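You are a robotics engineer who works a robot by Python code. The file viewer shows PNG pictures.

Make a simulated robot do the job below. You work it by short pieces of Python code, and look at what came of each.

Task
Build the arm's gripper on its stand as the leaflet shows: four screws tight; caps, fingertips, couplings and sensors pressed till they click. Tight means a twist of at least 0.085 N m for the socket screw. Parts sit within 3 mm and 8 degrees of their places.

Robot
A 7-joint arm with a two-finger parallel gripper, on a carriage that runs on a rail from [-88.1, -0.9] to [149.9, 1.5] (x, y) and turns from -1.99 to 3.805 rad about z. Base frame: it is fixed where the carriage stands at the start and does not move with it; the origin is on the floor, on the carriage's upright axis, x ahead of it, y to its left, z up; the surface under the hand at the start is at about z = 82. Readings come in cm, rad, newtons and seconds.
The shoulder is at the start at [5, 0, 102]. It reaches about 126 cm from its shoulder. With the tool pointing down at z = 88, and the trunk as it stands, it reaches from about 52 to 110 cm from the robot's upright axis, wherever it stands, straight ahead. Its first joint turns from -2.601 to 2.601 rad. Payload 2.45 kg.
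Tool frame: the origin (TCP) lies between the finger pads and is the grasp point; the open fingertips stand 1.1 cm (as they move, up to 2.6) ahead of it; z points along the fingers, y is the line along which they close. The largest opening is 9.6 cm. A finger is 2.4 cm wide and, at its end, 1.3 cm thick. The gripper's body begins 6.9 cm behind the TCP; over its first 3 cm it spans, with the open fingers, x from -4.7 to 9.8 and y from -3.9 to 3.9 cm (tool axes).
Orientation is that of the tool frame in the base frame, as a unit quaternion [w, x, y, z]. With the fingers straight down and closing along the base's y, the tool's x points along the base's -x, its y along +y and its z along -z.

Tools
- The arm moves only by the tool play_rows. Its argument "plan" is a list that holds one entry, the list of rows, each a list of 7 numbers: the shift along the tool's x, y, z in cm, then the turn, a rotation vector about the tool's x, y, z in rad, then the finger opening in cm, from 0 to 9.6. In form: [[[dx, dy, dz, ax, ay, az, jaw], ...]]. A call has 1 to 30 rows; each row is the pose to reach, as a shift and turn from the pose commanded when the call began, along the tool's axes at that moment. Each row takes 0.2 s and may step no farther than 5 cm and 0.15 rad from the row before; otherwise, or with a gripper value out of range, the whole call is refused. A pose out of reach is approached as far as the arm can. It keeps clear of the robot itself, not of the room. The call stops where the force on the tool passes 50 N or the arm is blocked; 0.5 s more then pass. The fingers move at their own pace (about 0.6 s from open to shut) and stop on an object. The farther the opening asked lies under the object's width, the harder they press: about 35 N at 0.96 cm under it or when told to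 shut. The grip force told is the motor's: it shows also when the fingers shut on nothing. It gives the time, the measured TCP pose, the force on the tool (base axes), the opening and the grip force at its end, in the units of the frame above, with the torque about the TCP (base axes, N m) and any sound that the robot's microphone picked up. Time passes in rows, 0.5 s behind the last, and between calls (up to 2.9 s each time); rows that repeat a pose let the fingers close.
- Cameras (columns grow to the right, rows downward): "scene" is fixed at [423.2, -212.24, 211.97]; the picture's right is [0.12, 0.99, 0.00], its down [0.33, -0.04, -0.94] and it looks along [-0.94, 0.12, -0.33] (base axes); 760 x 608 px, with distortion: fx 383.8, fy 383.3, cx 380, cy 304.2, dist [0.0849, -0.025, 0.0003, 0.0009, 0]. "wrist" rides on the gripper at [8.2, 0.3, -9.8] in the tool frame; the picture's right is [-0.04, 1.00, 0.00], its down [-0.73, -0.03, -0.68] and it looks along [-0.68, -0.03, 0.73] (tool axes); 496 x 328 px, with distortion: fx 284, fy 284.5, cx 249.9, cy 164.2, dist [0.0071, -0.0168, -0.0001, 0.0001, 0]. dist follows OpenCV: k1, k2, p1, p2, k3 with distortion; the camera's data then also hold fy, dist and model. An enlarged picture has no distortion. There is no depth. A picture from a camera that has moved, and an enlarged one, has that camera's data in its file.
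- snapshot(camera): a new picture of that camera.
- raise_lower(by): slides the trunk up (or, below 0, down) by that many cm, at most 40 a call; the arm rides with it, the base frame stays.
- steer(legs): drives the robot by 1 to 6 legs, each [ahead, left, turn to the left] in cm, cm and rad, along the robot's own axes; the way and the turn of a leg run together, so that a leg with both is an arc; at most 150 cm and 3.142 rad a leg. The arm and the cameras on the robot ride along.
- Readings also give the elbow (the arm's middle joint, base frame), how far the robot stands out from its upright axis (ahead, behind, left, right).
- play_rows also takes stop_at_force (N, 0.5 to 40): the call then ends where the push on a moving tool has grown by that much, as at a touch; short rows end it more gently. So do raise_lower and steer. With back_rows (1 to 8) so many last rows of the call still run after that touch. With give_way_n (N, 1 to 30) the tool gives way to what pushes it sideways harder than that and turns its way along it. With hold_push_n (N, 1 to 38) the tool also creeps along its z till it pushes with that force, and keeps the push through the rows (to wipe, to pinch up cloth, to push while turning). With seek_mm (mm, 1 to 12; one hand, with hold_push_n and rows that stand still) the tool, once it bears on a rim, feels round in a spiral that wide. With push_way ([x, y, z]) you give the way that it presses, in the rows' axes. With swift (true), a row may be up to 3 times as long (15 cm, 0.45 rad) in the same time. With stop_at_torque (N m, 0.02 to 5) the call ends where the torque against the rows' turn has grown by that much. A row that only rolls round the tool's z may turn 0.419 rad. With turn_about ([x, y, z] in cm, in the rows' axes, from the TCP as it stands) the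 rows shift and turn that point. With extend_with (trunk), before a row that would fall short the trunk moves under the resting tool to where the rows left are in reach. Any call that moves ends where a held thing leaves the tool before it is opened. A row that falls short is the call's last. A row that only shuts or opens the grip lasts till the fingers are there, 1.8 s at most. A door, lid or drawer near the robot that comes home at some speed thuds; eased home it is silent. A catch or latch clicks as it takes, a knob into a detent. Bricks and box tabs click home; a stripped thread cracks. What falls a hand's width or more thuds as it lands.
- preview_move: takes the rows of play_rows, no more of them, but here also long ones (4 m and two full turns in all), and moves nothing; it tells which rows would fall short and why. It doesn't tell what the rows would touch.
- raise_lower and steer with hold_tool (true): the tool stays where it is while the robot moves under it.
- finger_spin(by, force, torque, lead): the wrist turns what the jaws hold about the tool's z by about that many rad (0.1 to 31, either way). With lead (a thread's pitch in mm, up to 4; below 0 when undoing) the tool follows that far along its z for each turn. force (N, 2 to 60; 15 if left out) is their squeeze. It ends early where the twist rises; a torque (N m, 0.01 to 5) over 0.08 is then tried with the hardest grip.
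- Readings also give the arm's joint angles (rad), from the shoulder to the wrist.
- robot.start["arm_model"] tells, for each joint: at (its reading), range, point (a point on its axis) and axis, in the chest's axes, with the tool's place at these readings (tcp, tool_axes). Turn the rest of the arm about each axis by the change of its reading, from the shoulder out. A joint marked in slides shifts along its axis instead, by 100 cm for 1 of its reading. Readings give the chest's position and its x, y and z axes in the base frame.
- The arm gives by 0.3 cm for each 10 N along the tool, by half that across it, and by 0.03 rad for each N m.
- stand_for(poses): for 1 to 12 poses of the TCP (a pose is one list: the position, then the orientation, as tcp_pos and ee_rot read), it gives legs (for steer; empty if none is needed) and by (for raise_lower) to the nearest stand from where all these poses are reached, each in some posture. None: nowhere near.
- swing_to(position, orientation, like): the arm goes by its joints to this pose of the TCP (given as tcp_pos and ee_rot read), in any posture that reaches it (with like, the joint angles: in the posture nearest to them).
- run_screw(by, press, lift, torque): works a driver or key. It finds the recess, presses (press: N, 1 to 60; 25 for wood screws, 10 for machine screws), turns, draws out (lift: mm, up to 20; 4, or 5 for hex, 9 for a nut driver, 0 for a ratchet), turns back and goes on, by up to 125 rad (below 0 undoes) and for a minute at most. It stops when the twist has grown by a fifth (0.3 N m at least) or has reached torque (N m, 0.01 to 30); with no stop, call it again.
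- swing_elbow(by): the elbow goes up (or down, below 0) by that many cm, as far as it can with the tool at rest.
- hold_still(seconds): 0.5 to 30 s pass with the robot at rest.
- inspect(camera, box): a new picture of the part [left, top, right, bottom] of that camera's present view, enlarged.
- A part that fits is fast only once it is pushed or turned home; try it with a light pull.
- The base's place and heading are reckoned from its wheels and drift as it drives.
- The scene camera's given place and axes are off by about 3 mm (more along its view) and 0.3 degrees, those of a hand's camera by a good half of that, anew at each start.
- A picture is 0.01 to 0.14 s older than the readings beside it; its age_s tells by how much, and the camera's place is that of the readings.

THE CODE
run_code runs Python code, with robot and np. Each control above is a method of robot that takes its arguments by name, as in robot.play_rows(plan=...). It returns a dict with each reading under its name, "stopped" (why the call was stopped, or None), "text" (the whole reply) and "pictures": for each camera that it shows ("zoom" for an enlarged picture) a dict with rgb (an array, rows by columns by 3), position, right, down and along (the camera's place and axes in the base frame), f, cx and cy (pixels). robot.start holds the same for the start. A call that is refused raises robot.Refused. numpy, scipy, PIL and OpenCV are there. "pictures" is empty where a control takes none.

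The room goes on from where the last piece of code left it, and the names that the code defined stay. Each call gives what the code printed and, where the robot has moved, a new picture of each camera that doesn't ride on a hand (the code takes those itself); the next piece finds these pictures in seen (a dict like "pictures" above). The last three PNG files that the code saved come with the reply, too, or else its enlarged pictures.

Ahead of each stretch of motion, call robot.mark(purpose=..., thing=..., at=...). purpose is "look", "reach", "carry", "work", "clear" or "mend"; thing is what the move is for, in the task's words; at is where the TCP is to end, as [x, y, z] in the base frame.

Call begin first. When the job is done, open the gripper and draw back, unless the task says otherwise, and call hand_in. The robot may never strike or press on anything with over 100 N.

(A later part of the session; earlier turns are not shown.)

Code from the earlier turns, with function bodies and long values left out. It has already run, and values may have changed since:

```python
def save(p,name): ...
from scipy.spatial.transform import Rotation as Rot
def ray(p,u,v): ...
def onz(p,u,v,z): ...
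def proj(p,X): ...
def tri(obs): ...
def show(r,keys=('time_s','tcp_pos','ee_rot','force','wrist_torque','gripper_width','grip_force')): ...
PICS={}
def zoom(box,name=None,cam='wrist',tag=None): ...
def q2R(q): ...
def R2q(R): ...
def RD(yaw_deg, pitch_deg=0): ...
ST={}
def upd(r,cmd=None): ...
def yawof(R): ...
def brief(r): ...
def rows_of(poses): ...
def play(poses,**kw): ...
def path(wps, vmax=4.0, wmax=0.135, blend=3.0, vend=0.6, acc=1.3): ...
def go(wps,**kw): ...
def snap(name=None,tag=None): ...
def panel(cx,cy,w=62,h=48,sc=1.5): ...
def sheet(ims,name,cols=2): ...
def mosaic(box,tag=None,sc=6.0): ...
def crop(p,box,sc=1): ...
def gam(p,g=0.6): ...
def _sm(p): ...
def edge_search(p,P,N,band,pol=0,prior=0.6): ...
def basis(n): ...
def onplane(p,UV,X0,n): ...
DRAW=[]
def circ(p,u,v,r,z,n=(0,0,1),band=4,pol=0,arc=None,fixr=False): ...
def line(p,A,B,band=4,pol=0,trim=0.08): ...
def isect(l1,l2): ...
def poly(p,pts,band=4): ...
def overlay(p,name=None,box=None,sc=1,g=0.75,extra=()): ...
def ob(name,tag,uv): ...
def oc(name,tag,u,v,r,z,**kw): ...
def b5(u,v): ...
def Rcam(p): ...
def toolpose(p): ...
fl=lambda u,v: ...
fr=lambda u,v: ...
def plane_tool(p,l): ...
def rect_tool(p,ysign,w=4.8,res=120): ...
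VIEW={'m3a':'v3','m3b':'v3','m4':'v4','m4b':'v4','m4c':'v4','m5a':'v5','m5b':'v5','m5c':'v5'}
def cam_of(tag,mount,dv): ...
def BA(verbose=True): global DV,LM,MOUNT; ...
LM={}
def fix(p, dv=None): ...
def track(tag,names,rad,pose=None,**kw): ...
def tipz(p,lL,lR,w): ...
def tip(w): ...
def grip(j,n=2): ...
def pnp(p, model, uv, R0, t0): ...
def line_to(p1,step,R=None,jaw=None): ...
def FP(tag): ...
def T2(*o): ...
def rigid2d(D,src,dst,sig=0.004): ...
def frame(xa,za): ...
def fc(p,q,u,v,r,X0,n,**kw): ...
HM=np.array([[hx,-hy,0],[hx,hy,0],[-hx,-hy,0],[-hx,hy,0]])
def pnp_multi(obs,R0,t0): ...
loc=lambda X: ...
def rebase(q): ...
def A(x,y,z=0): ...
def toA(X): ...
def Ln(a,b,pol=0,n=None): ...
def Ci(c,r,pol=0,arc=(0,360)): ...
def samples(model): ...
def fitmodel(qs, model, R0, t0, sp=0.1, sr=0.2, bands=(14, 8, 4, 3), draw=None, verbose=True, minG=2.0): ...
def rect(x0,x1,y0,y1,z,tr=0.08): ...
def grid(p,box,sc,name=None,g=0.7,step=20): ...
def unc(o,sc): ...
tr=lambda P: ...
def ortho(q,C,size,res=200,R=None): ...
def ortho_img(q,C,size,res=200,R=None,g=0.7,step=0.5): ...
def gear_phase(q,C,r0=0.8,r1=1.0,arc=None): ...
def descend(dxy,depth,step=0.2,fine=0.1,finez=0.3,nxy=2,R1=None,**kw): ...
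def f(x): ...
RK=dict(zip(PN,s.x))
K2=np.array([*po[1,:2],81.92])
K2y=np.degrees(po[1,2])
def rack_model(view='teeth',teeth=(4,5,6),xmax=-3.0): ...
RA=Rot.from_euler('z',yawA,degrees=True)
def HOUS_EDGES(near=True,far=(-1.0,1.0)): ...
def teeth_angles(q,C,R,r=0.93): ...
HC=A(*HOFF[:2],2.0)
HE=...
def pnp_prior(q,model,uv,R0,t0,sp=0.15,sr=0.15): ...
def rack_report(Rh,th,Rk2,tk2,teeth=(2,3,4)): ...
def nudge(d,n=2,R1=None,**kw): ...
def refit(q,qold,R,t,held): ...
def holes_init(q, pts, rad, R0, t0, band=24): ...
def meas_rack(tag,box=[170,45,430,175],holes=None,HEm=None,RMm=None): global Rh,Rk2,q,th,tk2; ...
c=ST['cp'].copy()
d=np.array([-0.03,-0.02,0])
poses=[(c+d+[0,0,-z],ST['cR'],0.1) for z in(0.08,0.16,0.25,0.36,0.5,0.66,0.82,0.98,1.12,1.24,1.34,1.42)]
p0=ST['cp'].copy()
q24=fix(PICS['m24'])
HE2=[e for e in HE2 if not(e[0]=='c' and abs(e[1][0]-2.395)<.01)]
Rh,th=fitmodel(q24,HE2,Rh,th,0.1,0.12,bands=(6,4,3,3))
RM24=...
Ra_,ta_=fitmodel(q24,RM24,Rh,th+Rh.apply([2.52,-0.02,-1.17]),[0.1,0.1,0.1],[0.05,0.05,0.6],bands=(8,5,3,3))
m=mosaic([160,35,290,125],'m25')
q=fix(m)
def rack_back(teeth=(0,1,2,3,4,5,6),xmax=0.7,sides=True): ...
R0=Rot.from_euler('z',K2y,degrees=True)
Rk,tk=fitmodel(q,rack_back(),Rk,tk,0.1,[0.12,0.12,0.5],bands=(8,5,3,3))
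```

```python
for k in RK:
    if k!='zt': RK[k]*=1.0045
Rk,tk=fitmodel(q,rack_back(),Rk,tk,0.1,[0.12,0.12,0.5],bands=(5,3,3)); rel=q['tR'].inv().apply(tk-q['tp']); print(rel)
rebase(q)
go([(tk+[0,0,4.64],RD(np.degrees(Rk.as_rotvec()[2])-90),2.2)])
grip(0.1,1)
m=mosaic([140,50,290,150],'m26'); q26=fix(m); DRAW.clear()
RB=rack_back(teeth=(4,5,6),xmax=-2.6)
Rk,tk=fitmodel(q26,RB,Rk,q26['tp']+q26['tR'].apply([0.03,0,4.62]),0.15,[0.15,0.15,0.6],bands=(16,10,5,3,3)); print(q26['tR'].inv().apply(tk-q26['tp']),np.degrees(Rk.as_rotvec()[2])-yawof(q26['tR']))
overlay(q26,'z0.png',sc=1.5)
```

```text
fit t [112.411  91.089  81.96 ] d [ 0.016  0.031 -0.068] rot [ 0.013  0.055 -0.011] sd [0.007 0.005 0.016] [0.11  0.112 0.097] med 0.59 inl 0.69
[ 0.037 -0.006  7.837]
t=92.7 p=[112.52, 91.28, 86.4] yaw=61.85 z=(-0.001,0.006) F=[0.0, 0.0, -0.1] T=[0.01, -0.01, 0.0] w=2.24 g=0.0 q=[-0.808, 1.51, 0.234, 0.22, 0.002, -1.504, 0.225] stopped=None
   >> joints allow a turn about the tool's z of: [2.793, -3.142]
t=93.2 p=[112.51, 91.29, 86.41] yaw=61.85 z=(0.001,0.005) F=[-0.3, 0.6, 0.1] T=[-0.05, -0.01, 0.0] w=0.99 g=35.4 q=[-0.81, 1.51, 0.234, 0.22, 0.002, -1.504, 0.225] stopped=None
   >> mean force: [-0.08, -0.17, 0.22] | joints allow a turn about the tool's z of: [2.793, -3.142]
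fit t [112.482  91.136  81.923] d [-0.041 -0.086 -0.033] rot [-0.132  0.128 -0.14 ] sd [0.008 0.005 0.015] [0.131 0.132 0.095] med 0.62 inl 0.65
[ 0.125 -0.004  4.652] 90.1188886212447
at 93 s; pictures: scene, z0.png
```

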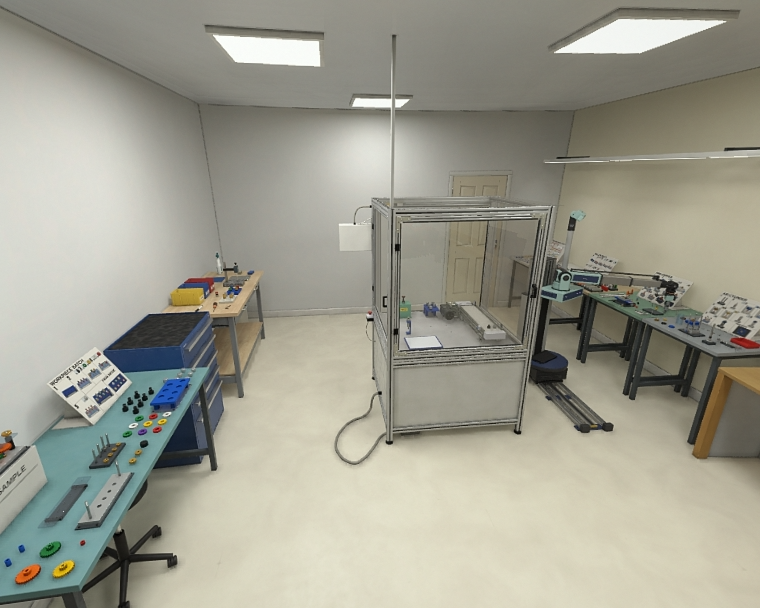

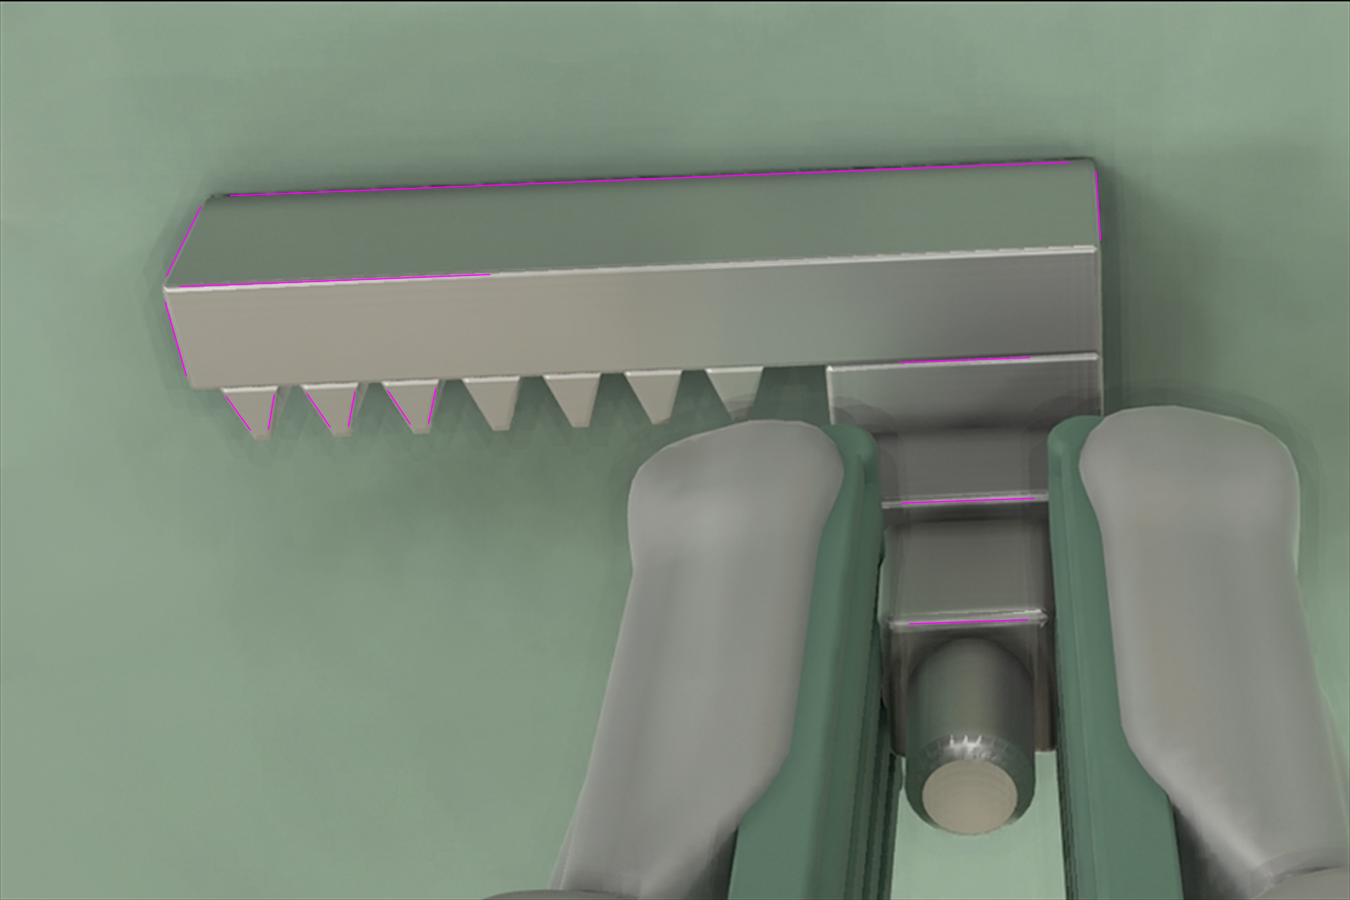

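```python
robot.mark(purpose='carry',thing='the second rack into the housing',at=list(A(-2.52,0.12,5.45)))
T=HC+RA.apply([-2.52+0.1,0.1,0]); p0=ST['cp'].copy()
go([(p0+[0,0,9],RD(K2y-90+5),0.1),(T+[0.3,1.5,8.6],RD(90.3),0.1),(T+[0,0,5.75],RD(90.3),0.1)],blend=2.0)
snap('w0.png'); m=mosaic([95,30,330,170],'m27'); save(m,'z0.png')
```

```text
t=96.5 p=[85.22, 69.93, 94.43] yaw=90.00 z=(0.003,0.006) F=[0.5, -0.4, -1.3] T=[0.02, -0.01, 0.01] w=0.99 g=34.7 q=[-1.124, 1.606, 0.11, 0.098, -0.002, -1.599, 0.049] stopped=None
   >> joints allow a turn about the tool's z of: [2.967, -2.967]
at 97 s; pictures: scene, w0.png, z0.png
```

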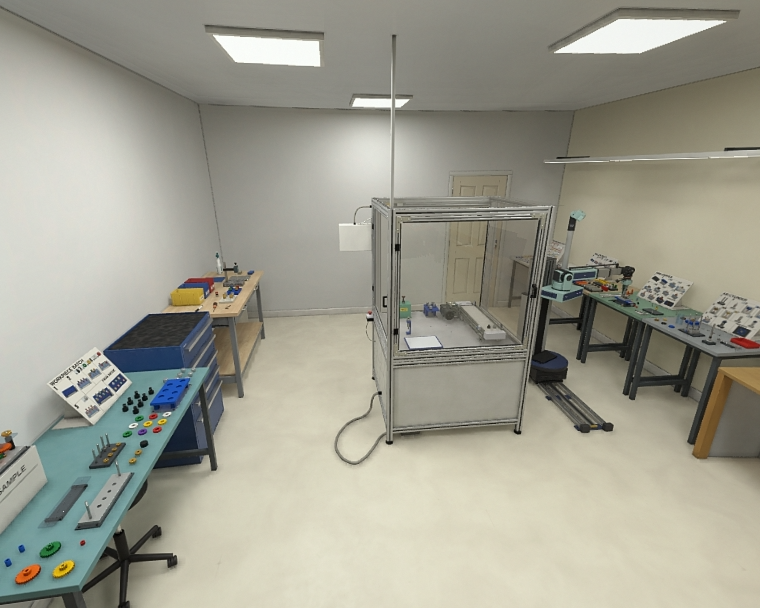

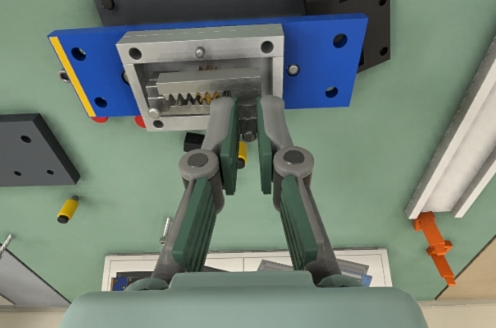

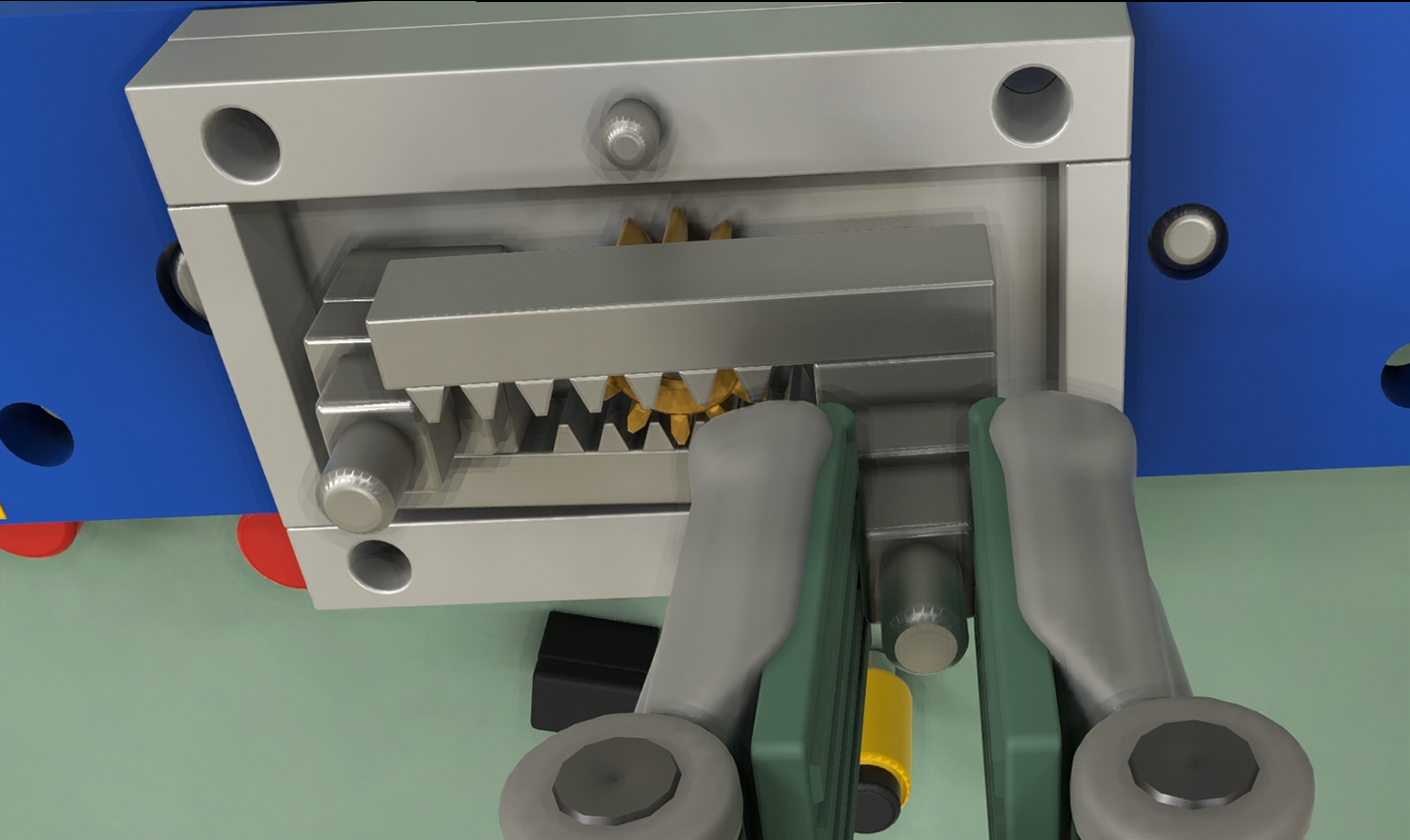

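```python
HE3=[Ci(HM[0],.337),Ci(HM[2],.337),Ci(HM[1],.337),Ln([-3.6,-1.797,0],[3.6,-1.797,0]),Ln([3.897,-1.7,0],[3.897,1.7,0]),Ln([-3.897,-1.7,0],[-3.897,-0.3,0]),Ln([0.3,1.797,0],[2.5,1.797,0]),Ln([0.3,2.882,0],[4.2,2.882,0]),Ln([-4.2,-2.882,0],[4.2,-2.882,0])]
RB=rack_back(teeth=(4,5,6),xmax=0.7)
q=q26; Rk2,tk2=Rk,tk
def meas2(m):
    global q,Rh,th,Rk2,tk2
    qo=q; q=fix(m); DRAW.clear()
    Rh,th=holes_init(q,[HM[0],HM[2],HM[1]],[.337]*3,RA,HC+[0.1,0,0],band=36); print(th-HC)
    Rh,th=fitmodel(q,HE3,Rh,th,0.1,0.12,bands=(4,3,3))
    Rk2,tk2=fitmodel(q,RB,*refit(q,qo,Rk2,tk2,True),[0.03,0.03,0.02],[0.2,0.2,0.2],bands=(5,3,3))
    Rf=Rk2*Rot.from_euler('z',np.pi)
    print('rack in housing',Rh.inv().apply(tk2-th),np.degrees((Rh.inv()*Rf).as_rotvec()))
    for x in(0.785,-4.48): print('back bottom corner',Rh.inv().apply(tk2+Rk2.apply([x,RK['yb'],0])-th))
    for i in(2,3): print('tooth',i,Rh.inv().apply(tk2+Rk2.apply([-RK['t0']-i*RK['pit'],RK['yt'],0])-th))
meas2(PICS['m27'])
for u,v in[(679,208),(629,218),(727,220)]: print('gear tooth foot',Rh.inv().apply(onz(q,u,v,th[2]-1.18)-th))
overlay(q,'z0.png',[100,0,1200,680],1.3)
```

```text
shifts [(-5.0, -4.0, 3.6), (-6.0, -6.0, 3.4), (-4.0, -4.0, 3.7)]
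[ 0.149 -0.03  -0.043]
fit t [87.759 69.73  88.805] d [-0.012 -0.016  0.03 ] rot [-0.123 -0.039  0.012] sd [0.003 0.004 0.009] [0.063 0.095 0.037] med 0.30 inl 0.94
fit t [85.3   69.792 89.785] d [-0.006  0.002  0.009] rot [-0.162 -0.166  0.305] sd [0.006 0.01  0.016] [0.157 0.181 0.123] med 1.50 inl 0.43
rack in housing [-2.458  0.083  0.984] [-0.219 -0.069 -0.104]
back bottom corner [-3.246 -1.654  0.989]
back bottom corner [ 2.019 -1.664  0.996]
tooth 2 [-0.199 -0.692  0.989]
tooth 3 [ 0.273 -0.693  0.99 ]
gear tooth foot [-0.086 -1.015 -1.182]
gear tooth foot [ 0.433 -0.936 -1.183]
gear tooth foot [-0.551 -0.867 -1.181]
at 97 s; pictures: z0.png
```

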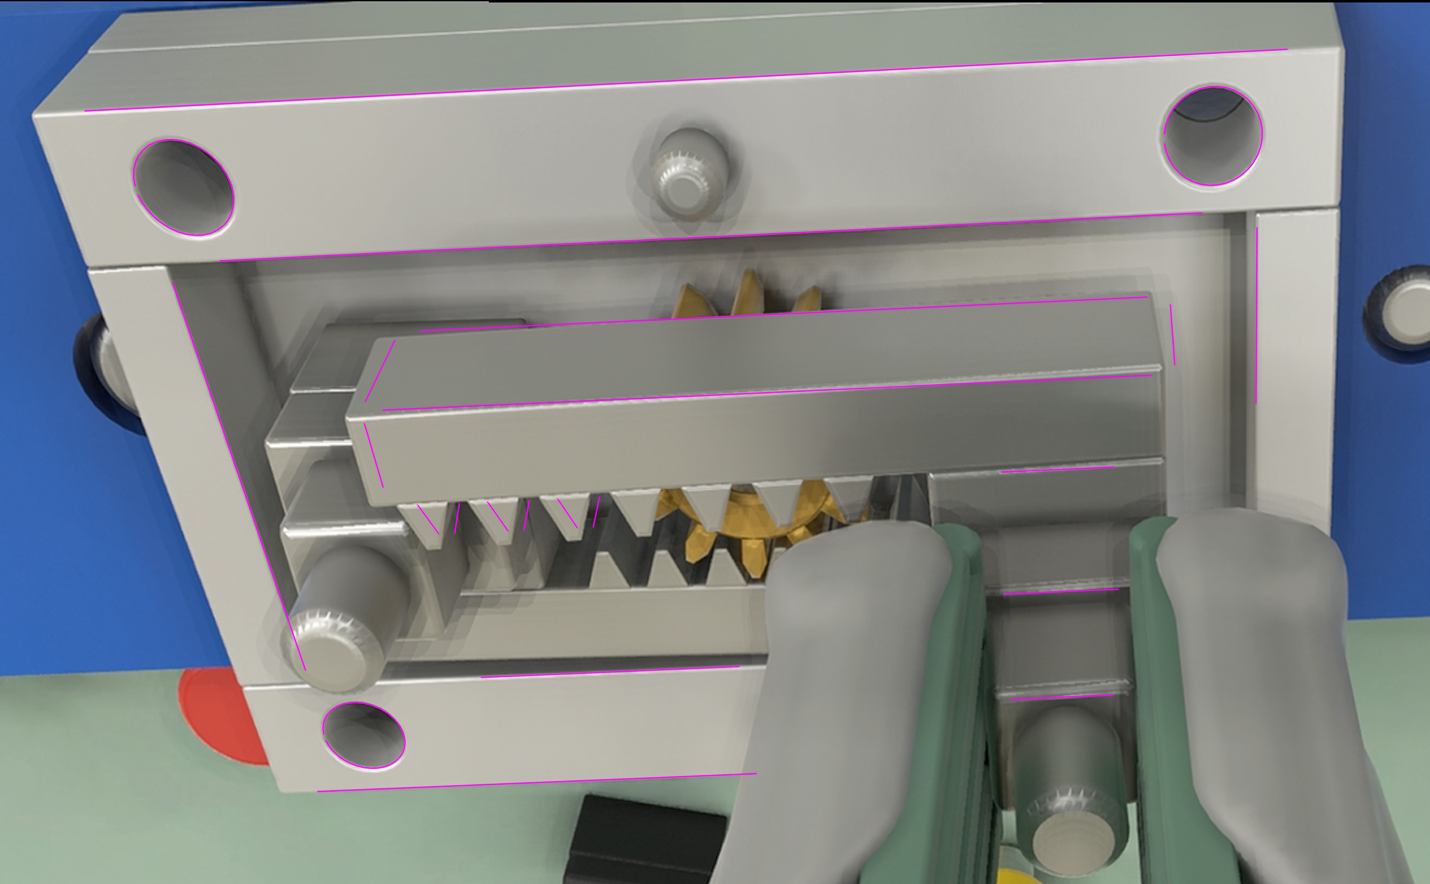

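```python
DRAW.clear()
k=RK
mod=np.array([[-k['L'],k['yb'],k['h1']],[k['bx'],k['yb'],k['h1']],[-k['L'],k['yb'],0],[k['bx'],k['yb'],0],[-k['L'],k['yr'],k['h1']],[k['bx'],k['yr'],k['h1']],[0,0,k['h4']],[-k['bx'],k['yr'],k['h1']]])
uv=np.array([(366,321),(994,282),(389,260),(987,224),(385,388),(996,353),(925,649),(814,364)],float)
Rk2,tk2=pnp_prior(q,mod,uv,Rk2,tk2,0.15,3)
Rk2,tk2=fitmodel(q,rack_back(teeth=(1,2,3,4,5,6)),Rk2,tk2,0.05,0.6,bands=(4,3,3))
Rf=Rk2*Rot.from_euler('z',np.pi)
print('rack in housing',Rh.inv().apply(tk2-th),np.degrees((Rh.inv()*Rf).as_rotvec()),'in tool',q['tR'].inv().apply(tk2-q['tp']))
for x in(0.785,-4.48): print('back bottom corner',Rh.inv().apply(tk2+Rk2.apply([x,RK['yb'],0])-th))
# first rack
mod1=np.array([[k['bx'],-k['by'],k['h1']],[k['bx'],-k['by'],k['h2']],[k['s'],-k['s'],k['h3']],[0,0,k['h4']],[k['bx'],-k['by'],0]])
R1,t1=pnp_prior(q,mod1,np.array([(323,302),(304,342),(317,406),(353,508),(351,249)],float),Rh,th+Rh.apply([2.55,-0.03,-1.19]),[0.2,0.1,0.02],0.3)
print('rack1',Rh.inv().apply(t1-th),np.degrees((Rh.inv()*R1).as_rotvec()))
for u in(566,611,657): print('rack1 tooth',Rh.inv().apply(onz(q,u,424,th[2]-0.07)-th))
print('gear tooth top',Rh.inv().apply(onz(q,681,445,th[2]-0.11)-th))
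overlay(q,'z0.png',[100,0,1200,680],1.3)
```

```text
fit t [85.422 69.762 89.739] d [-0.007 -0.041  0.015] rot [-1.57   0.104  0.083] sd [0.007 0.009 0.019] [0.156 0.249 0.139] med 0.59 inl 0.84
rack in housing [-2.336  0.052  0.938] [-1.492 -2.575 -0.399] in tool [ 0.153 -0.121  4.689]
back bottom corner [-3.133 -1.68   0.947]
back bottom corner [ 2.127 -1.714  1.184]
rack1 [ 2.536 -0.087 -1.194] [-0.004  0.145 -0.04 ]
rack1 tooth [ 1.228  0.723 -0.07 ]
rack1 tooth [ 0.766  0.746 -0.069]
rack1 tooth [ 0.293  0.769 -0.069]
gear tooth top [ 0.091  1.051 -0.108]
at 97 s; pictures: z0.png
```

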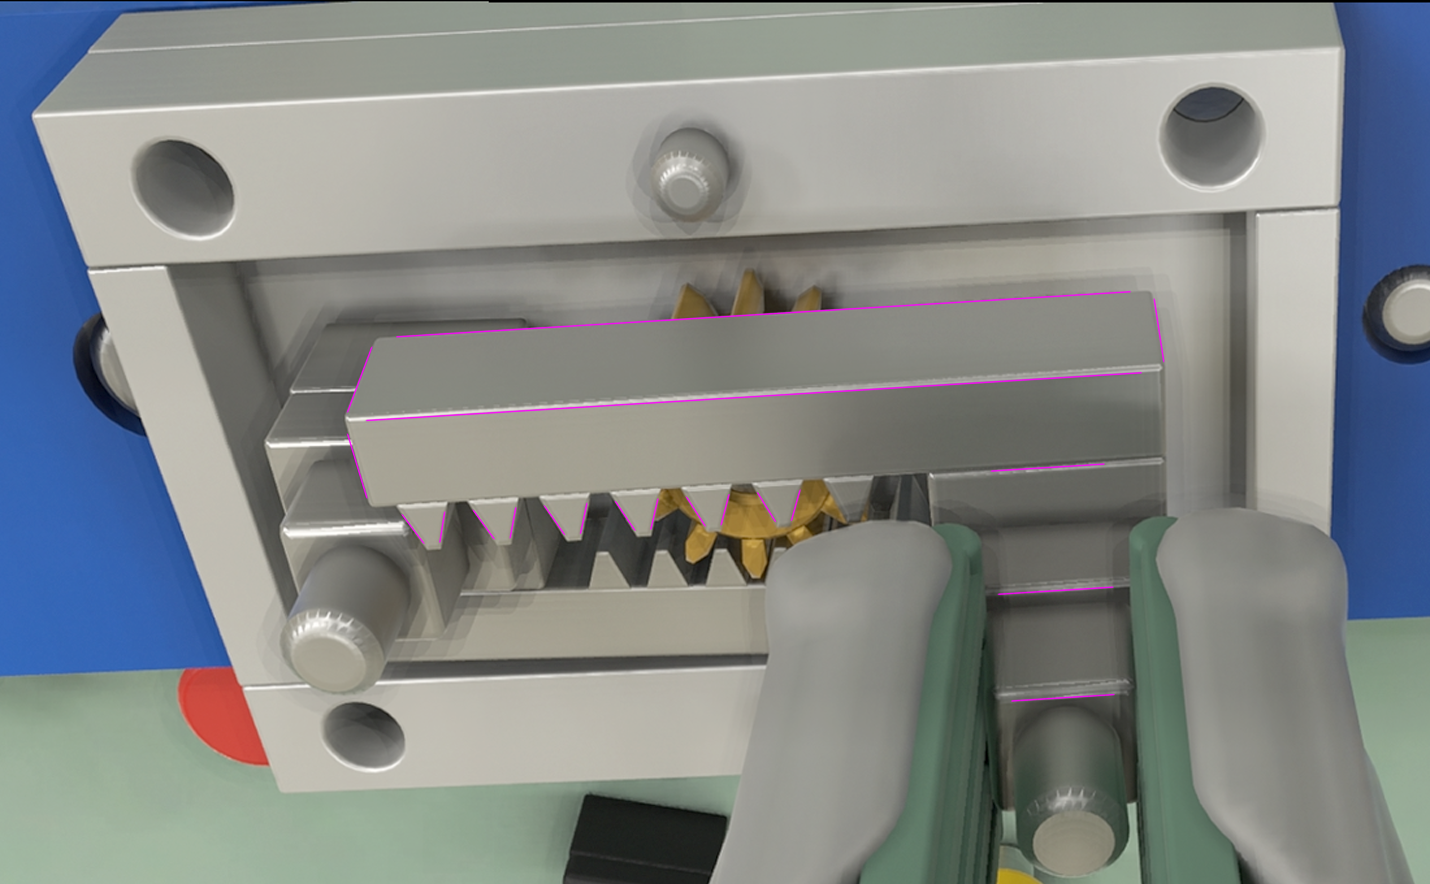

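```python
def place_pose(q,Rp,tp_,Rgoal,tgoal):
    # tool pose that takes the held part from (Rp,tp_) to the goal
    dR=Rgoal*Rp.inv(); return tgoal+dR.apply(q['tp']-tp_),dR*q['tR']
rebase(q)
Rg=Rh*Rot.from_euler('xyz',[-0.4,0,0],degrees=True)*Rot.from_euler('z',np.pi)
pT,RT=place_pose(q,Rk2,tk2,Rg,th+Rh.apply([-2.555,0.03,0.3]))
print(pT-q['tp'])
play(line_to(pT,0.25,R=RT))
m=mosaic([95,30,330,170],'m28')
qo=q; q=fix(m); DRAW.clear()
def meas2(m,qo):
    global q,Rh,th,Rk2,tk2
    q=fix(m); DRAW.clear()
    Rh,th=holes_init(q,[HM[0],HM[2],HM[1]],[.337]*3,RA,HC+[0.1,0,0],band=36); print(th-HC)
    Rh,th=fitmodel(q,HE3,Rh,th,0.1,0.12,bands=(4,3,3))
    Rk2,tk2=fitmodel(q,rack_back(teeth=(1,2,3,4,5,6)),*refit(q,qo,Rk2,tk2,True),[0.03,0.03,0.02],[0.3,0.3,0.2],bands=(6,4,3,3))
    Rf=Rk2*Rot.from_euler('z',np.pi)
    print('rack in housing',Rh.inv().apply(tk2-th),np.degrees((Rh.inv()*Rf).as_rotvec()))
    for x in(0.785,-4.48): print('back bottom corner',Rh.inv().apply(tk2+Rk2.apply([x,RK['yb'],0])-th))
    for i in(2,3): print('tooth',i,Rh.inv().apply(tk2+Rk2.apply([-RK['t0']-i*RK['pit'],RK['yt'],0])-th))
meas2(m,qo); overlay(q,'z0.png',[60,0,1200,680],1.3)
```

```text
[-0.007 -0.113 -0.635]
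t=97.7 p=[85.39, 69.79, 93.73] yaw=90.46 z=(-0.045,0.020) F=[-0.4, 0.4, -0.7] T=[0.01, 0.02, -0.01] w=0.99 g=35.1 q=[-1.108, 1.595, 0.106, 0.094, 0.045, -1.574, 0.026] stopped=None
   >> joints allow a turn about the tool's z of: [2.967, -2.967]
shifts [(-13.0, 0.0, 3.5), (-14.0, 0.0, 3.3), (-10.0, -1.0, 2.9)]
[ 0.219  0.005 -0.03 ]
fit t [87.83  69.766 88.815] d [-0.011 -0.014  0.026] rot [-0.146 -0.018  0.021] sd [0.002 0.004 0.008] [0.058 0.091 0.038] med 0.28 inl 0.91
fit t [85.255 69.725 89.067] d [-0.005 -0.007  0.005] rot [-0.105  0.023 -0.013] sd [0.004 0.006 0.012] [0.125 0.166 0.094] med 0.41 inl 0.90
rack in housing [-2.576 -0.02   0.252] [-0.836  0.003  0.055]
back bottom corner [-3.359 -1.76   0.277]
back bottom corner [ 1.906 -1.754  0.277]
tooth 2 [-0.315 -0.789  0.263]
tooth 3 [ 0.157 -0.788  0.263]
at 98 s; pictures: scene, z0.png
```

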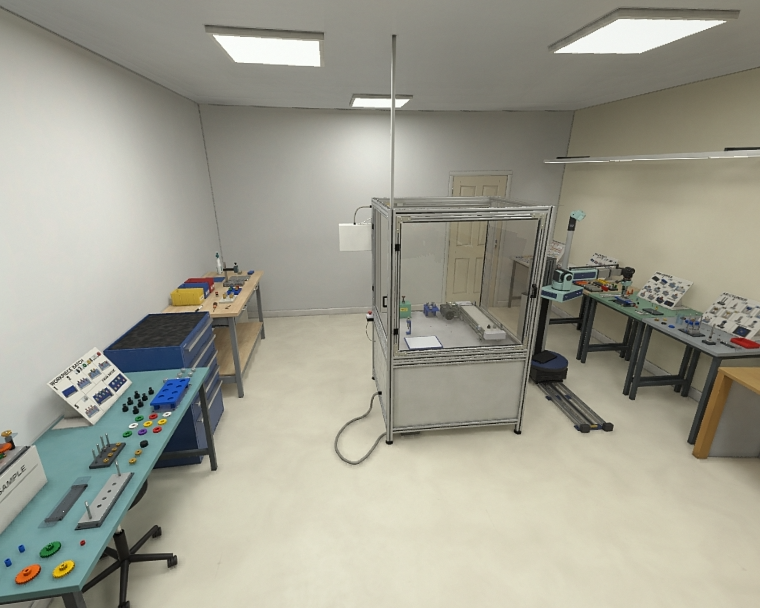

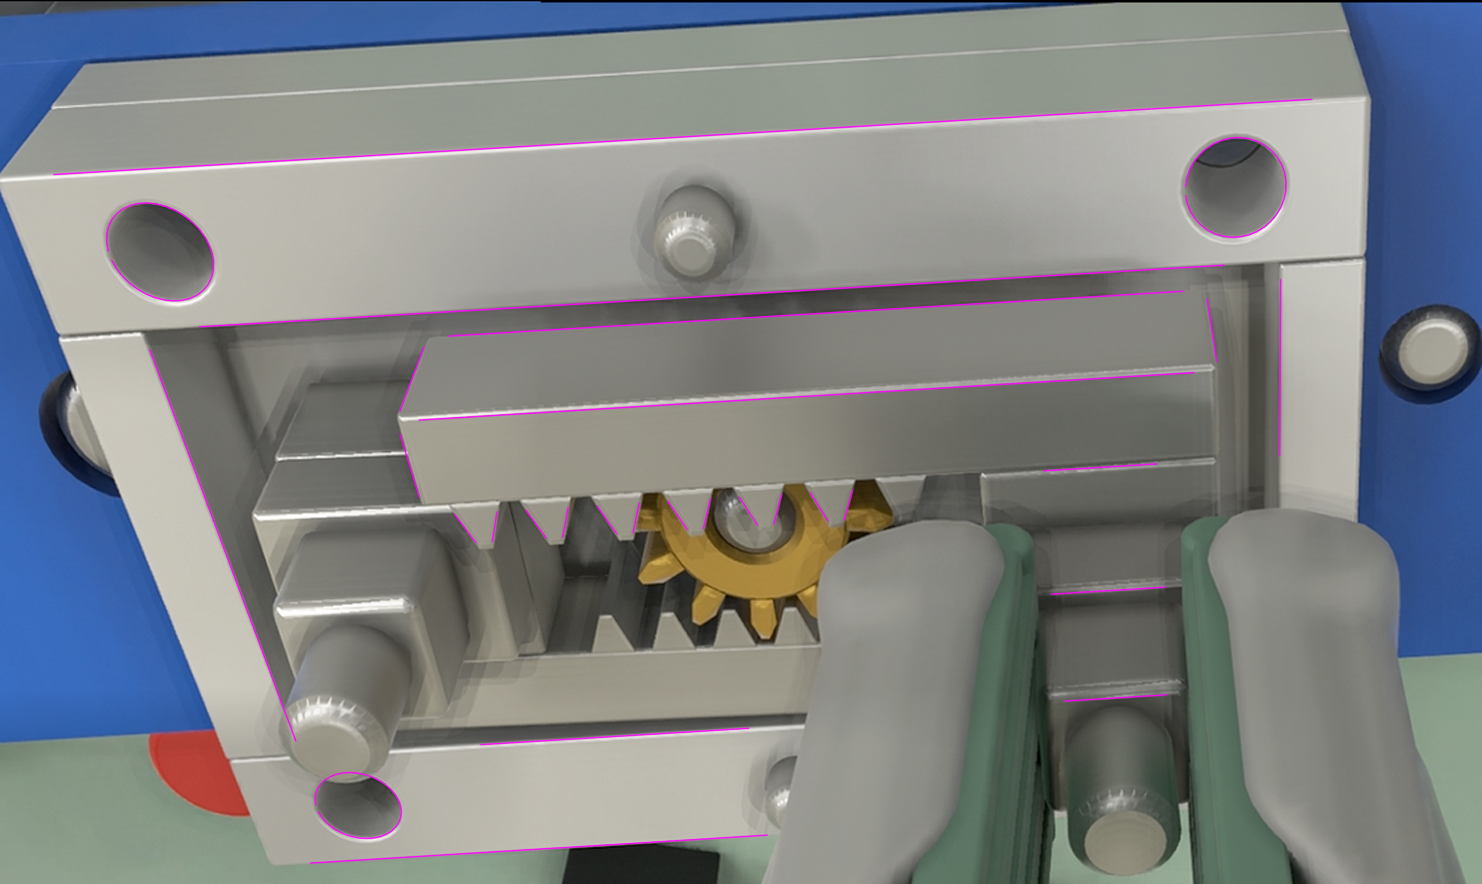

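```python
c=ST['cp'].copy(); d=np.array([0.0,0.04,0])
poses=[(c+d+[0,0,-z],ST['cR'],0.1) for z in(0.08,0.18,0.28,0.38,0.5,0.65,0.82,1.0,1.18,1.34,1.46,1.56,1.64)]
r=play(poses,stop_at_force=7)
qo=q; m=mosaic([85,35,330,175],'m29'); meas2(m,qo); save(crop(m,[0,0,1300,760],1.1),'z0.png')
```

```text
t=99.8 p=[85.28, 69.87, 93.37] yaw=90.46 z=(-0.045,0.020) F=[-0.9, 0.4, 0.1] T=[0.02, 0.02, -0.01] w=1.03 g=34.9 q=[-1.108, 1.59, 0.108, 0.096, 0.045, -1.569, 0.026] stopped=stopped in row 8: the force on the tool changed by as much as was asked; the commanded pose now lies on the row's line, as far along as the tool got
   >> joints allow a turn about the tool's z of: [2.967, -2.967] | stopped in row 8: the force on the tool changed by as much as was asked; the commanded pose now lies on the row's line, as far along as the tool got
shifts [(-6.0, -5.0, 3.6), (-6.0, -7.0, 3.3), (-4.0, -5.0, 2.8)]
[ 0.145 -0.039 -0.04 ]
fit t [87.758 69.717 88.809] d [-0.01  -0.019  0.031] rot [-0.153 -0.031  0.008] sd [0.002 0.004 0.007] [0.058 0.092 0.039] med 0.42 inl 0.90
fit t [85.207 69.71  88.721] d [ 0.031 -0.024  0.024] rot [-0.291 -0.543  0.155] sd [0.004 0.006 0.012] [0.129 0.174 0.096] med 0.46 inl 0.81
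rack in housing [-2.551  0.018 -0.085] [-1.13  -0.438  0.21 ]
back bottom corner [-3.33  -1.723 -0.056]
back bottom corner [ 1.935 -1.704 -0.016]
tooth 2 [-0.288 -0.744 -0.052]
tooth 3 [ 0.183 -0.742 -0.049]
at 100 s; pictures: scene, z0.png
```

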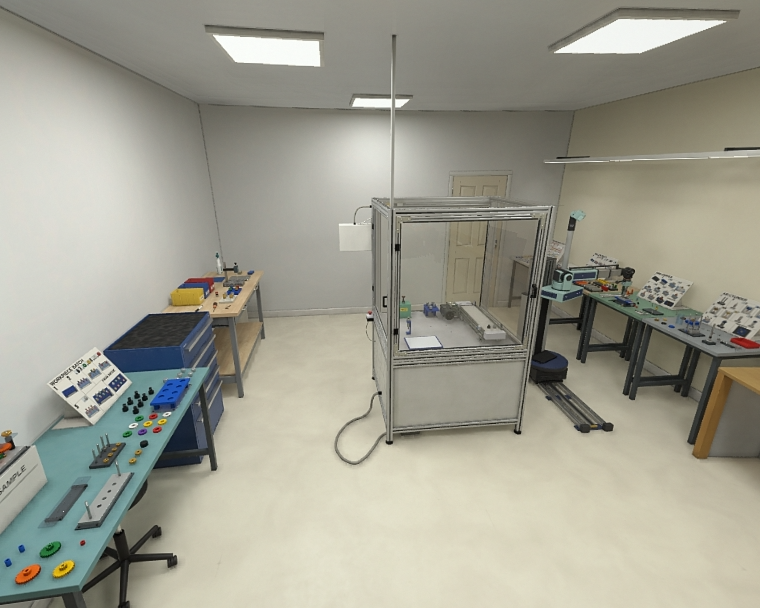

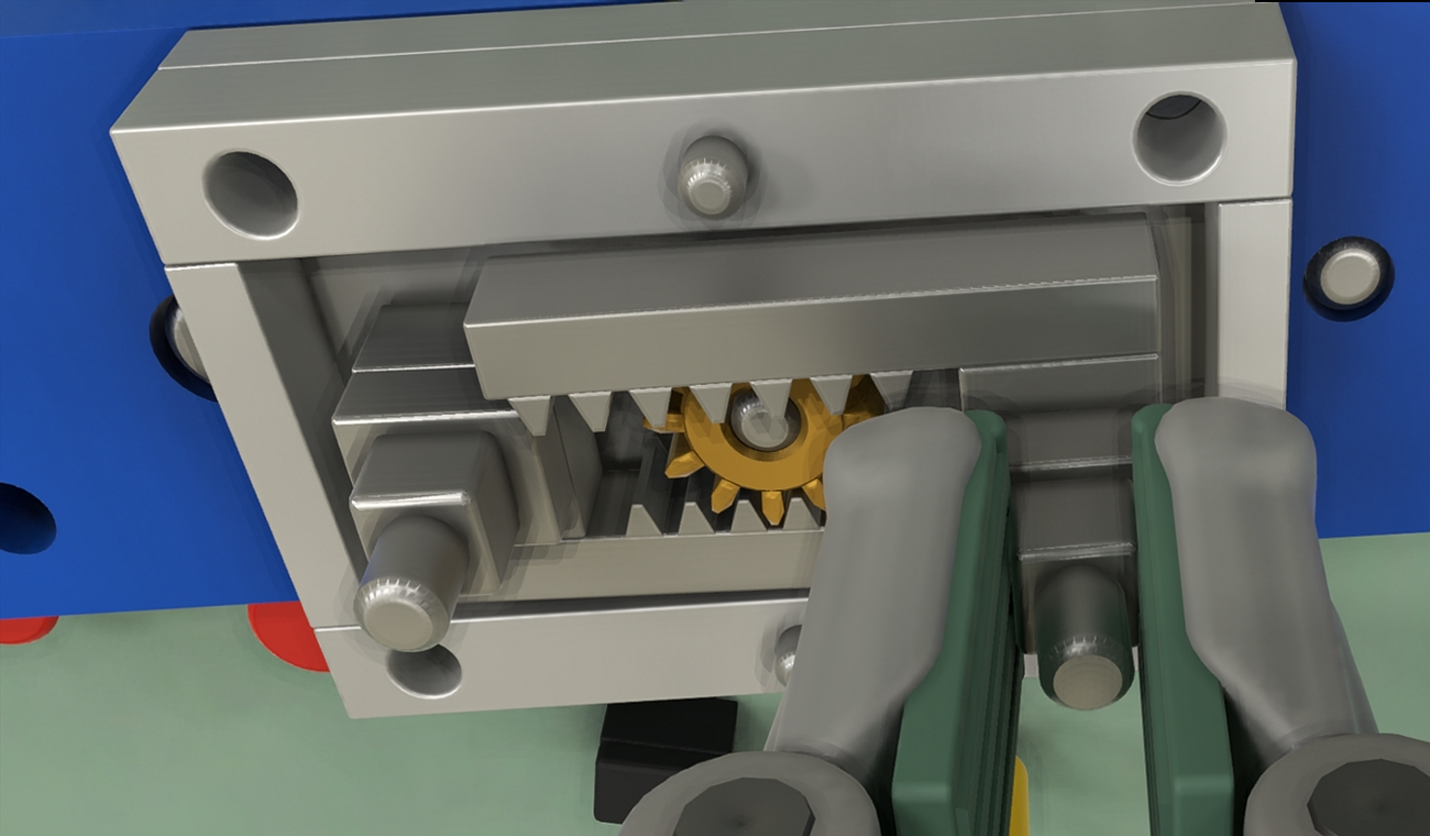

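```python
c=ST['cp'].copy()
poses=[(c+np.array(d),ST['cR'],0.1) for d in[(0,-.07,-.02),(0,-.13,-.06),(-.01,-.14,-.12),(-.02,-.13,-.2),(-.02,-.11,-.3),(-.02,-.1,-.45),(-.02,-.09,-.62),(-.02,-.08,-.8),(-.02,-.08,-.96),(-.02,-.08,-1.1),(-.02,-.08,-1.2),(-.02,-.08,-1.3)]]
r=play(poses,stop_at_force=8)
qo=q; m=mosaic([80,40,330,180],'m30'); save(crop(m,[0,0,1300,760],1.1),'z0.png')
q=fix(m); Rh,th=holes_init(q,[HM[0],HM[2],HM[1]],[.337]*3,RA,HC+[0.1,0,0],band=36); Rh,th=fitmodel(q,HE3,Rh,th,0.1,0.12,bands=(4,3,3))
Rk2,tk2=fitmodel(q,[e for e in rack_back(teeth=(1,2,3,4,5,6)) if e[1][2]>0.5],*refit(q,qo,Rk2,tk2,True),[0.05,0.05,0.03],[0.5,0.5,0.3],bands=(8,5,3,3))
print('rack in housing',Rh.inv().apply(tk2-th),np.degrees((Rh.inv()*Rk2*Rot.from_euler('z',np.pi)).as_rotvec()))
```

```text
t=102.4 p=[85.2, 69.88, 92.25] yaw=90.46 z=(-0.045,0.020) F=[-0.7, 1.2, 6.6] T=[-0.11, -0.07, -0.02] w=1.02 g=35.0 q=[-1.108, 1.573, 0.106, 0.096, 0.045, -1.553, 0.026] stopped=None
   >> joints allow a turn about the tool's z of: [2.967, -2.967]
shifts [(15.0, -18.0, 3.5), (19.0, -17.0, 3.2), (12.0, -13.0, 2.3)]
fit t [87.565 69.639 88.803] d [-0.003 -0.012  0.019] rot [-0.09  -0.007 -0.02 ] sd [0.002 0.004 0.007] [0.055 0.088 0.04 ] med 0.27 inl 0.90
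fit t [84.945 69.598 87.675] d [-0.047 -0.005  0.007] rot [-0.056  0.669 -0.256] sd [0.008 0.012 0.021] [0.288 0.279 0.167] med 0.56 inl 0.78
rack in housing [-2.62  -0.023 -1.128] [-1.228  0.222  0.02 ]
at 102 s; pictures: scene, z0.png
```

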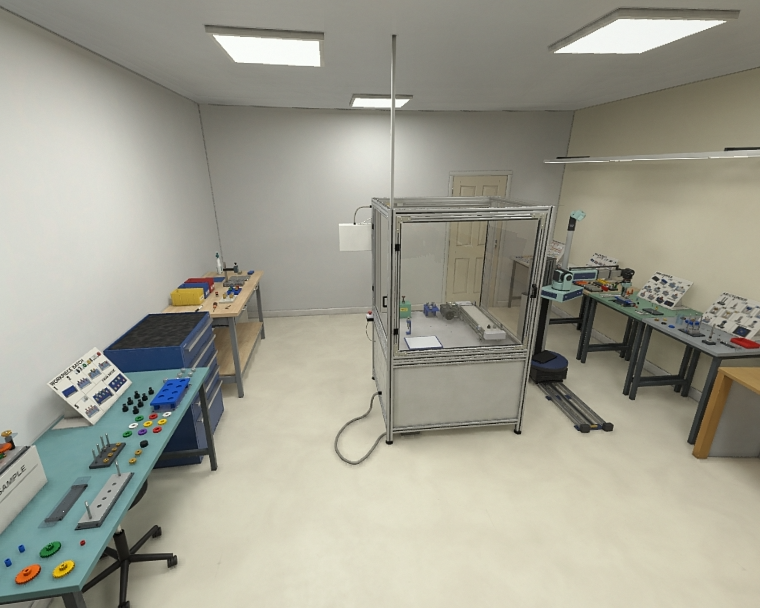

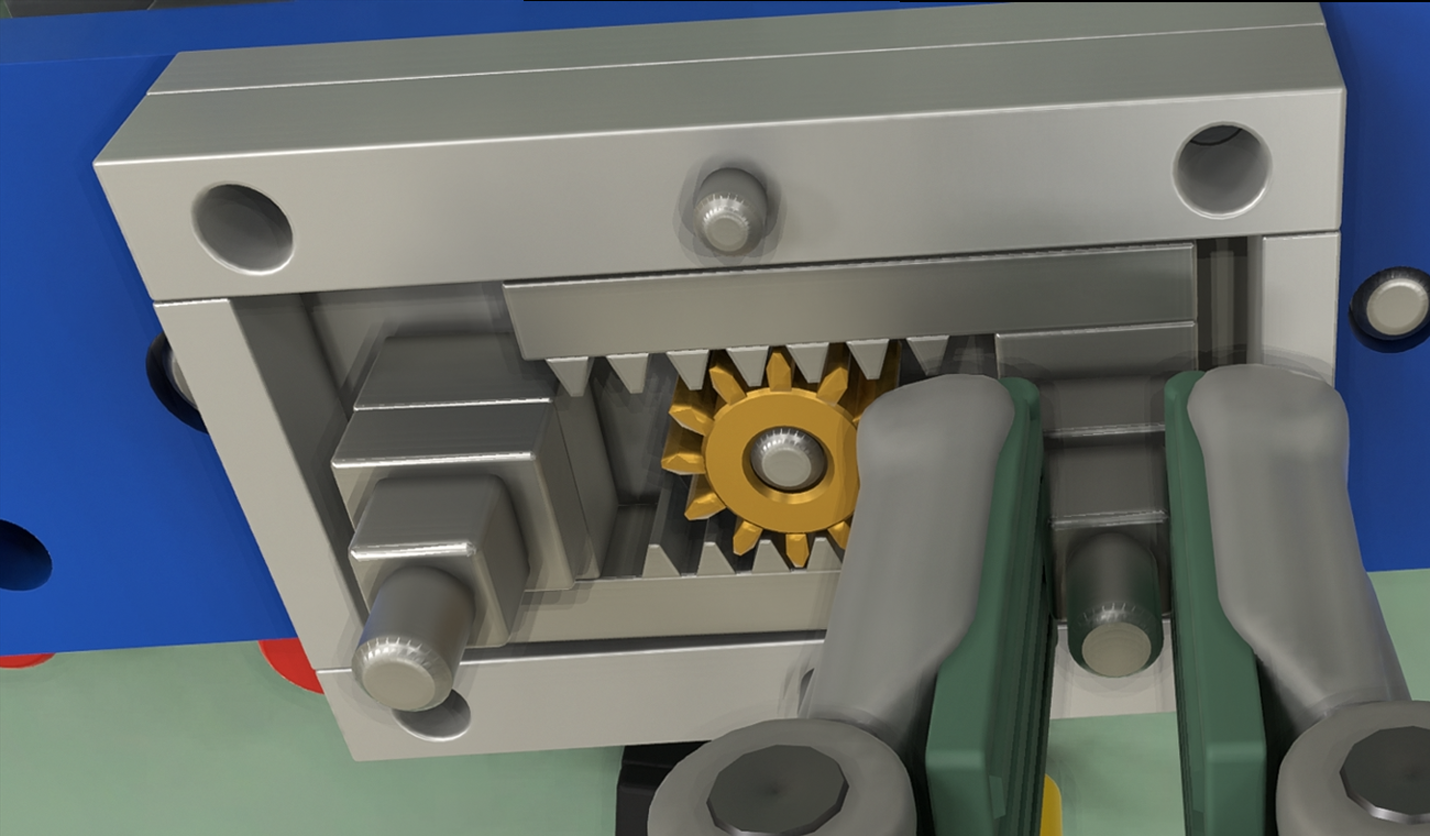

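```python
robot.mark(purpose='clear',thing='the second rack',at=[85.1,69.8,97])
grip(2.2,1)
m=mosaic([80,40,330,180],'m31'); save(crop(m,[0,0,1400,800],1.0),'z0.png')
CN=['C_a','C_b','C_c','C_d','C_p1','C_p2']
Cc=np.mean([LM[n] for n in CN],0); el=(LM['C_c']+LM['C_d']-LM['C_a']-LM['C_b']); el/=np.linalg.norm(el); ew=(LM['C_a']+LM['C_c']-LM['C_b']-LM['C_d']); ew-=el*(ew@el); ew/=np.linalg.norm(ew); ncv=np.cross(ew,el)
Rc=Rot.from_matrix(np.stack([el,-ew,ncv],1)); print(Cc,el,ew,ncv,np.linalg.det(Rc.as_matrix()))
for n in CN: print(n,Rc.inv().apply(LM[n]-Cc))
q5=FP('m5b'); q4=FP('m4')
print('outline m5b',Rc.inv().apply(onplane(q5,[b5(*x) for x in[(97,215),(692,75),(790,400),(230,513)]],Cc,ncv)-Cc))
print('outline m4',Rc.inv().apply(onplane(q4,[(915,146),(1056,586),(1323,447)],Cc,ncv)-Cc))
print('slots',Rc.inv().apply(onplane(q5,[b5(*x) for x in[(178,325),(366,283),(396,361),(213,401),(498,253),(696,208),(720,290),(527,330)]],Cc,ncv)-Cc))
print('thick',Rc.inv().apply(onplane(q5,[b5(104,196)],Cc-ew*2.89,ew)-Cc),Rc.inv().apply(onplane(q4,[(905,141)],Cc-el*4.46,el)-Cc))
```

```text
t=103.4 p=[85.2, 69.88, 92.25] yaw=90.46 z=(-0.045,0.020) F=[-0.1, 0.4, -0.2] T=[0.01, -0.02, 0.01] w=2.25 g=0.4 q=[-1.11, 1.573, 0.106, 0.094, 0.044, -1.553, 0.026] stopped=None
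   >> mean force: [-0.19, 0.0, 0.23] | joints allow a turn about the tool's z of: [2.967, -2.967]
[78.167 67.67  83.121] [-0.282  0.959  0.001] [0.93  0.273 0.245] [-0.235 -0.07   0.97 ] 0.9999999999999994
C_a [-3.599 -2.324  0.001]
C_b [-3.604  2.324 -0.003]
C_c [ 3.598 -2.326 -0.003]
C_d [3.599 2.325 0.001]
C_p1 [ 0.008 -2.326  0.005]
C_p2 [-0.002  2.326  0.   ]
outline m5b [[-4.428  2.889  0.   ]
 [ 4.505  2.859 -0.   ]
 [ 4.448 -2.916  0.   ]
 [-4.451 -2.853  0.   ]]
outline m4 [[-4.461 -2.872 -0.   ]
 [ 4.462 -2.878  0.   ]
 [ 4.453  2.891  0.   ]]
slots [[-3.969  0.733  0.   ]
 [-0.996  0.723  0.   ]
 [-1.013 -0.734  0.   ]
 [-3.951 -0.734 -0.   ]
 [ 1.034  0.725 -0.   ]
 [ 3.99   0.728 -0.   ]
 [ 3.957 -0.732 -0.   ]
 [ 1.043 -0.694  0.   ]]
thick [[-4.416  2.89  -0.504]] [[-4.46  -2.893 -0.453]]
at 103 s; pictures: scene, z0.png
```

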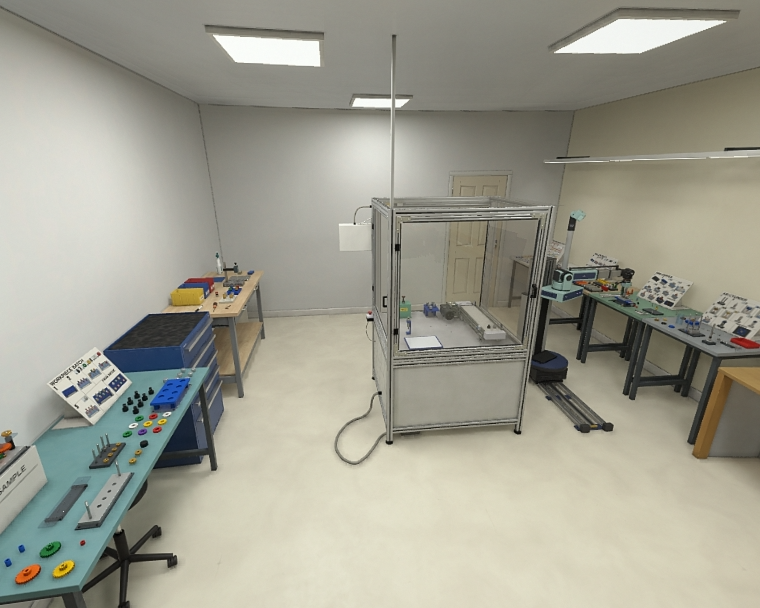

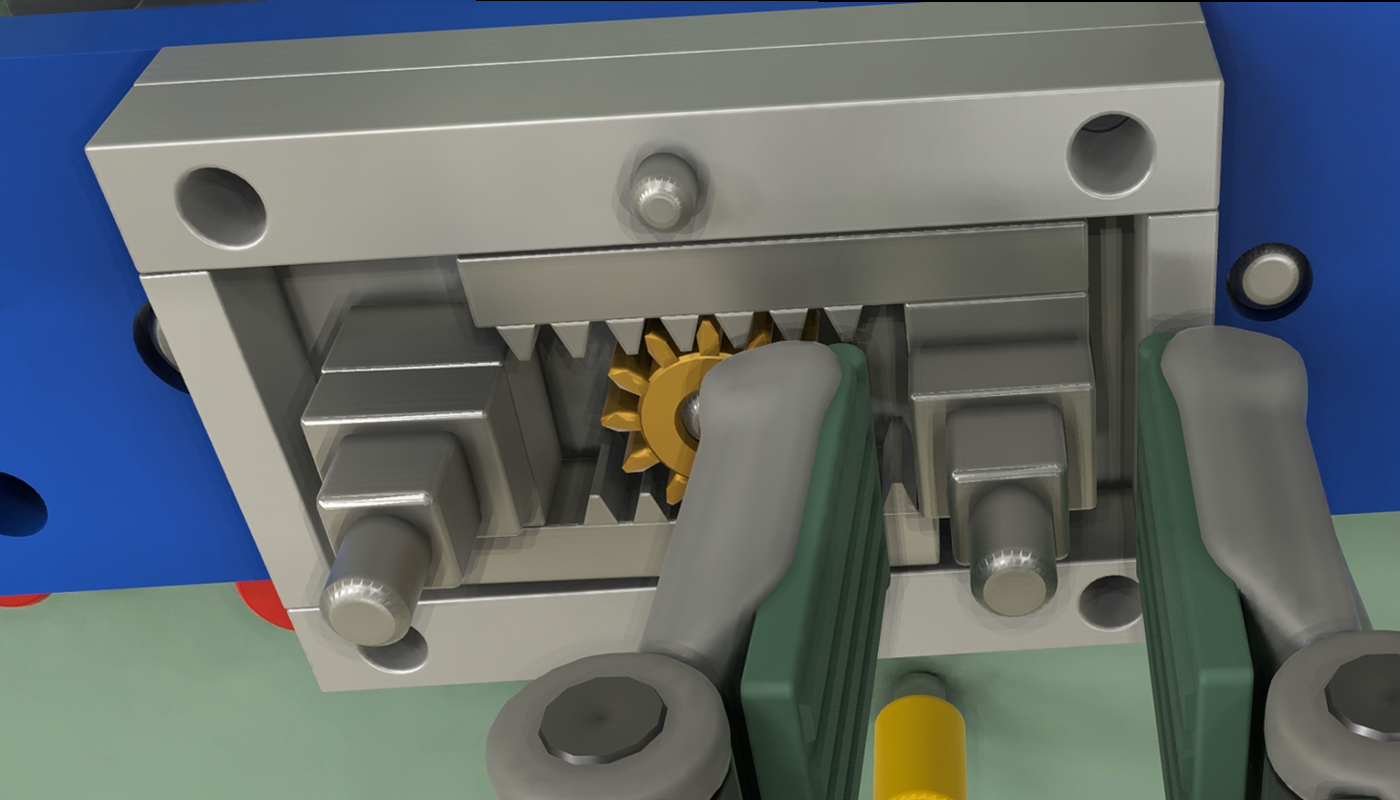

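```python
q=fix(PICS['m31']); rebase(q)
RCV=frame(-ew,-ncv); p0=ST['cp'].copy()
robot.mark(purpose='reach',thing='the cover',at=list(Cc+ncv*0.81))
go([(p0+[0,0,4.6],RD(90),2.6),(Cc+ncv*12,RCV,9.6),(Cc+ncv*4.6,RCV,9.6)],blend=2.5)
snap('w0.png'); m=mosaic([120,20,380,200],'m32'); VIEW['m32']='v32'; save(gam(m,0.7),'z0.png')
```

```text
t=106.9 p=[77.21, 67.52, 87.31] yaw=16.55 z=(0.232,0.072) F=[0.0, 0.4, 0.8] T=[-0.07, -0.03, -0.01] w=9.58 g=0.1 q=[-1.328, 1.485, 0.101, 0.089, -0.246, -1.475, 1.559] stopped=None
   >> joints allow a turn about the tool's z of: [1.396, -4.538]
at 107 s; pictures: scene, w0.png, z0.png
```

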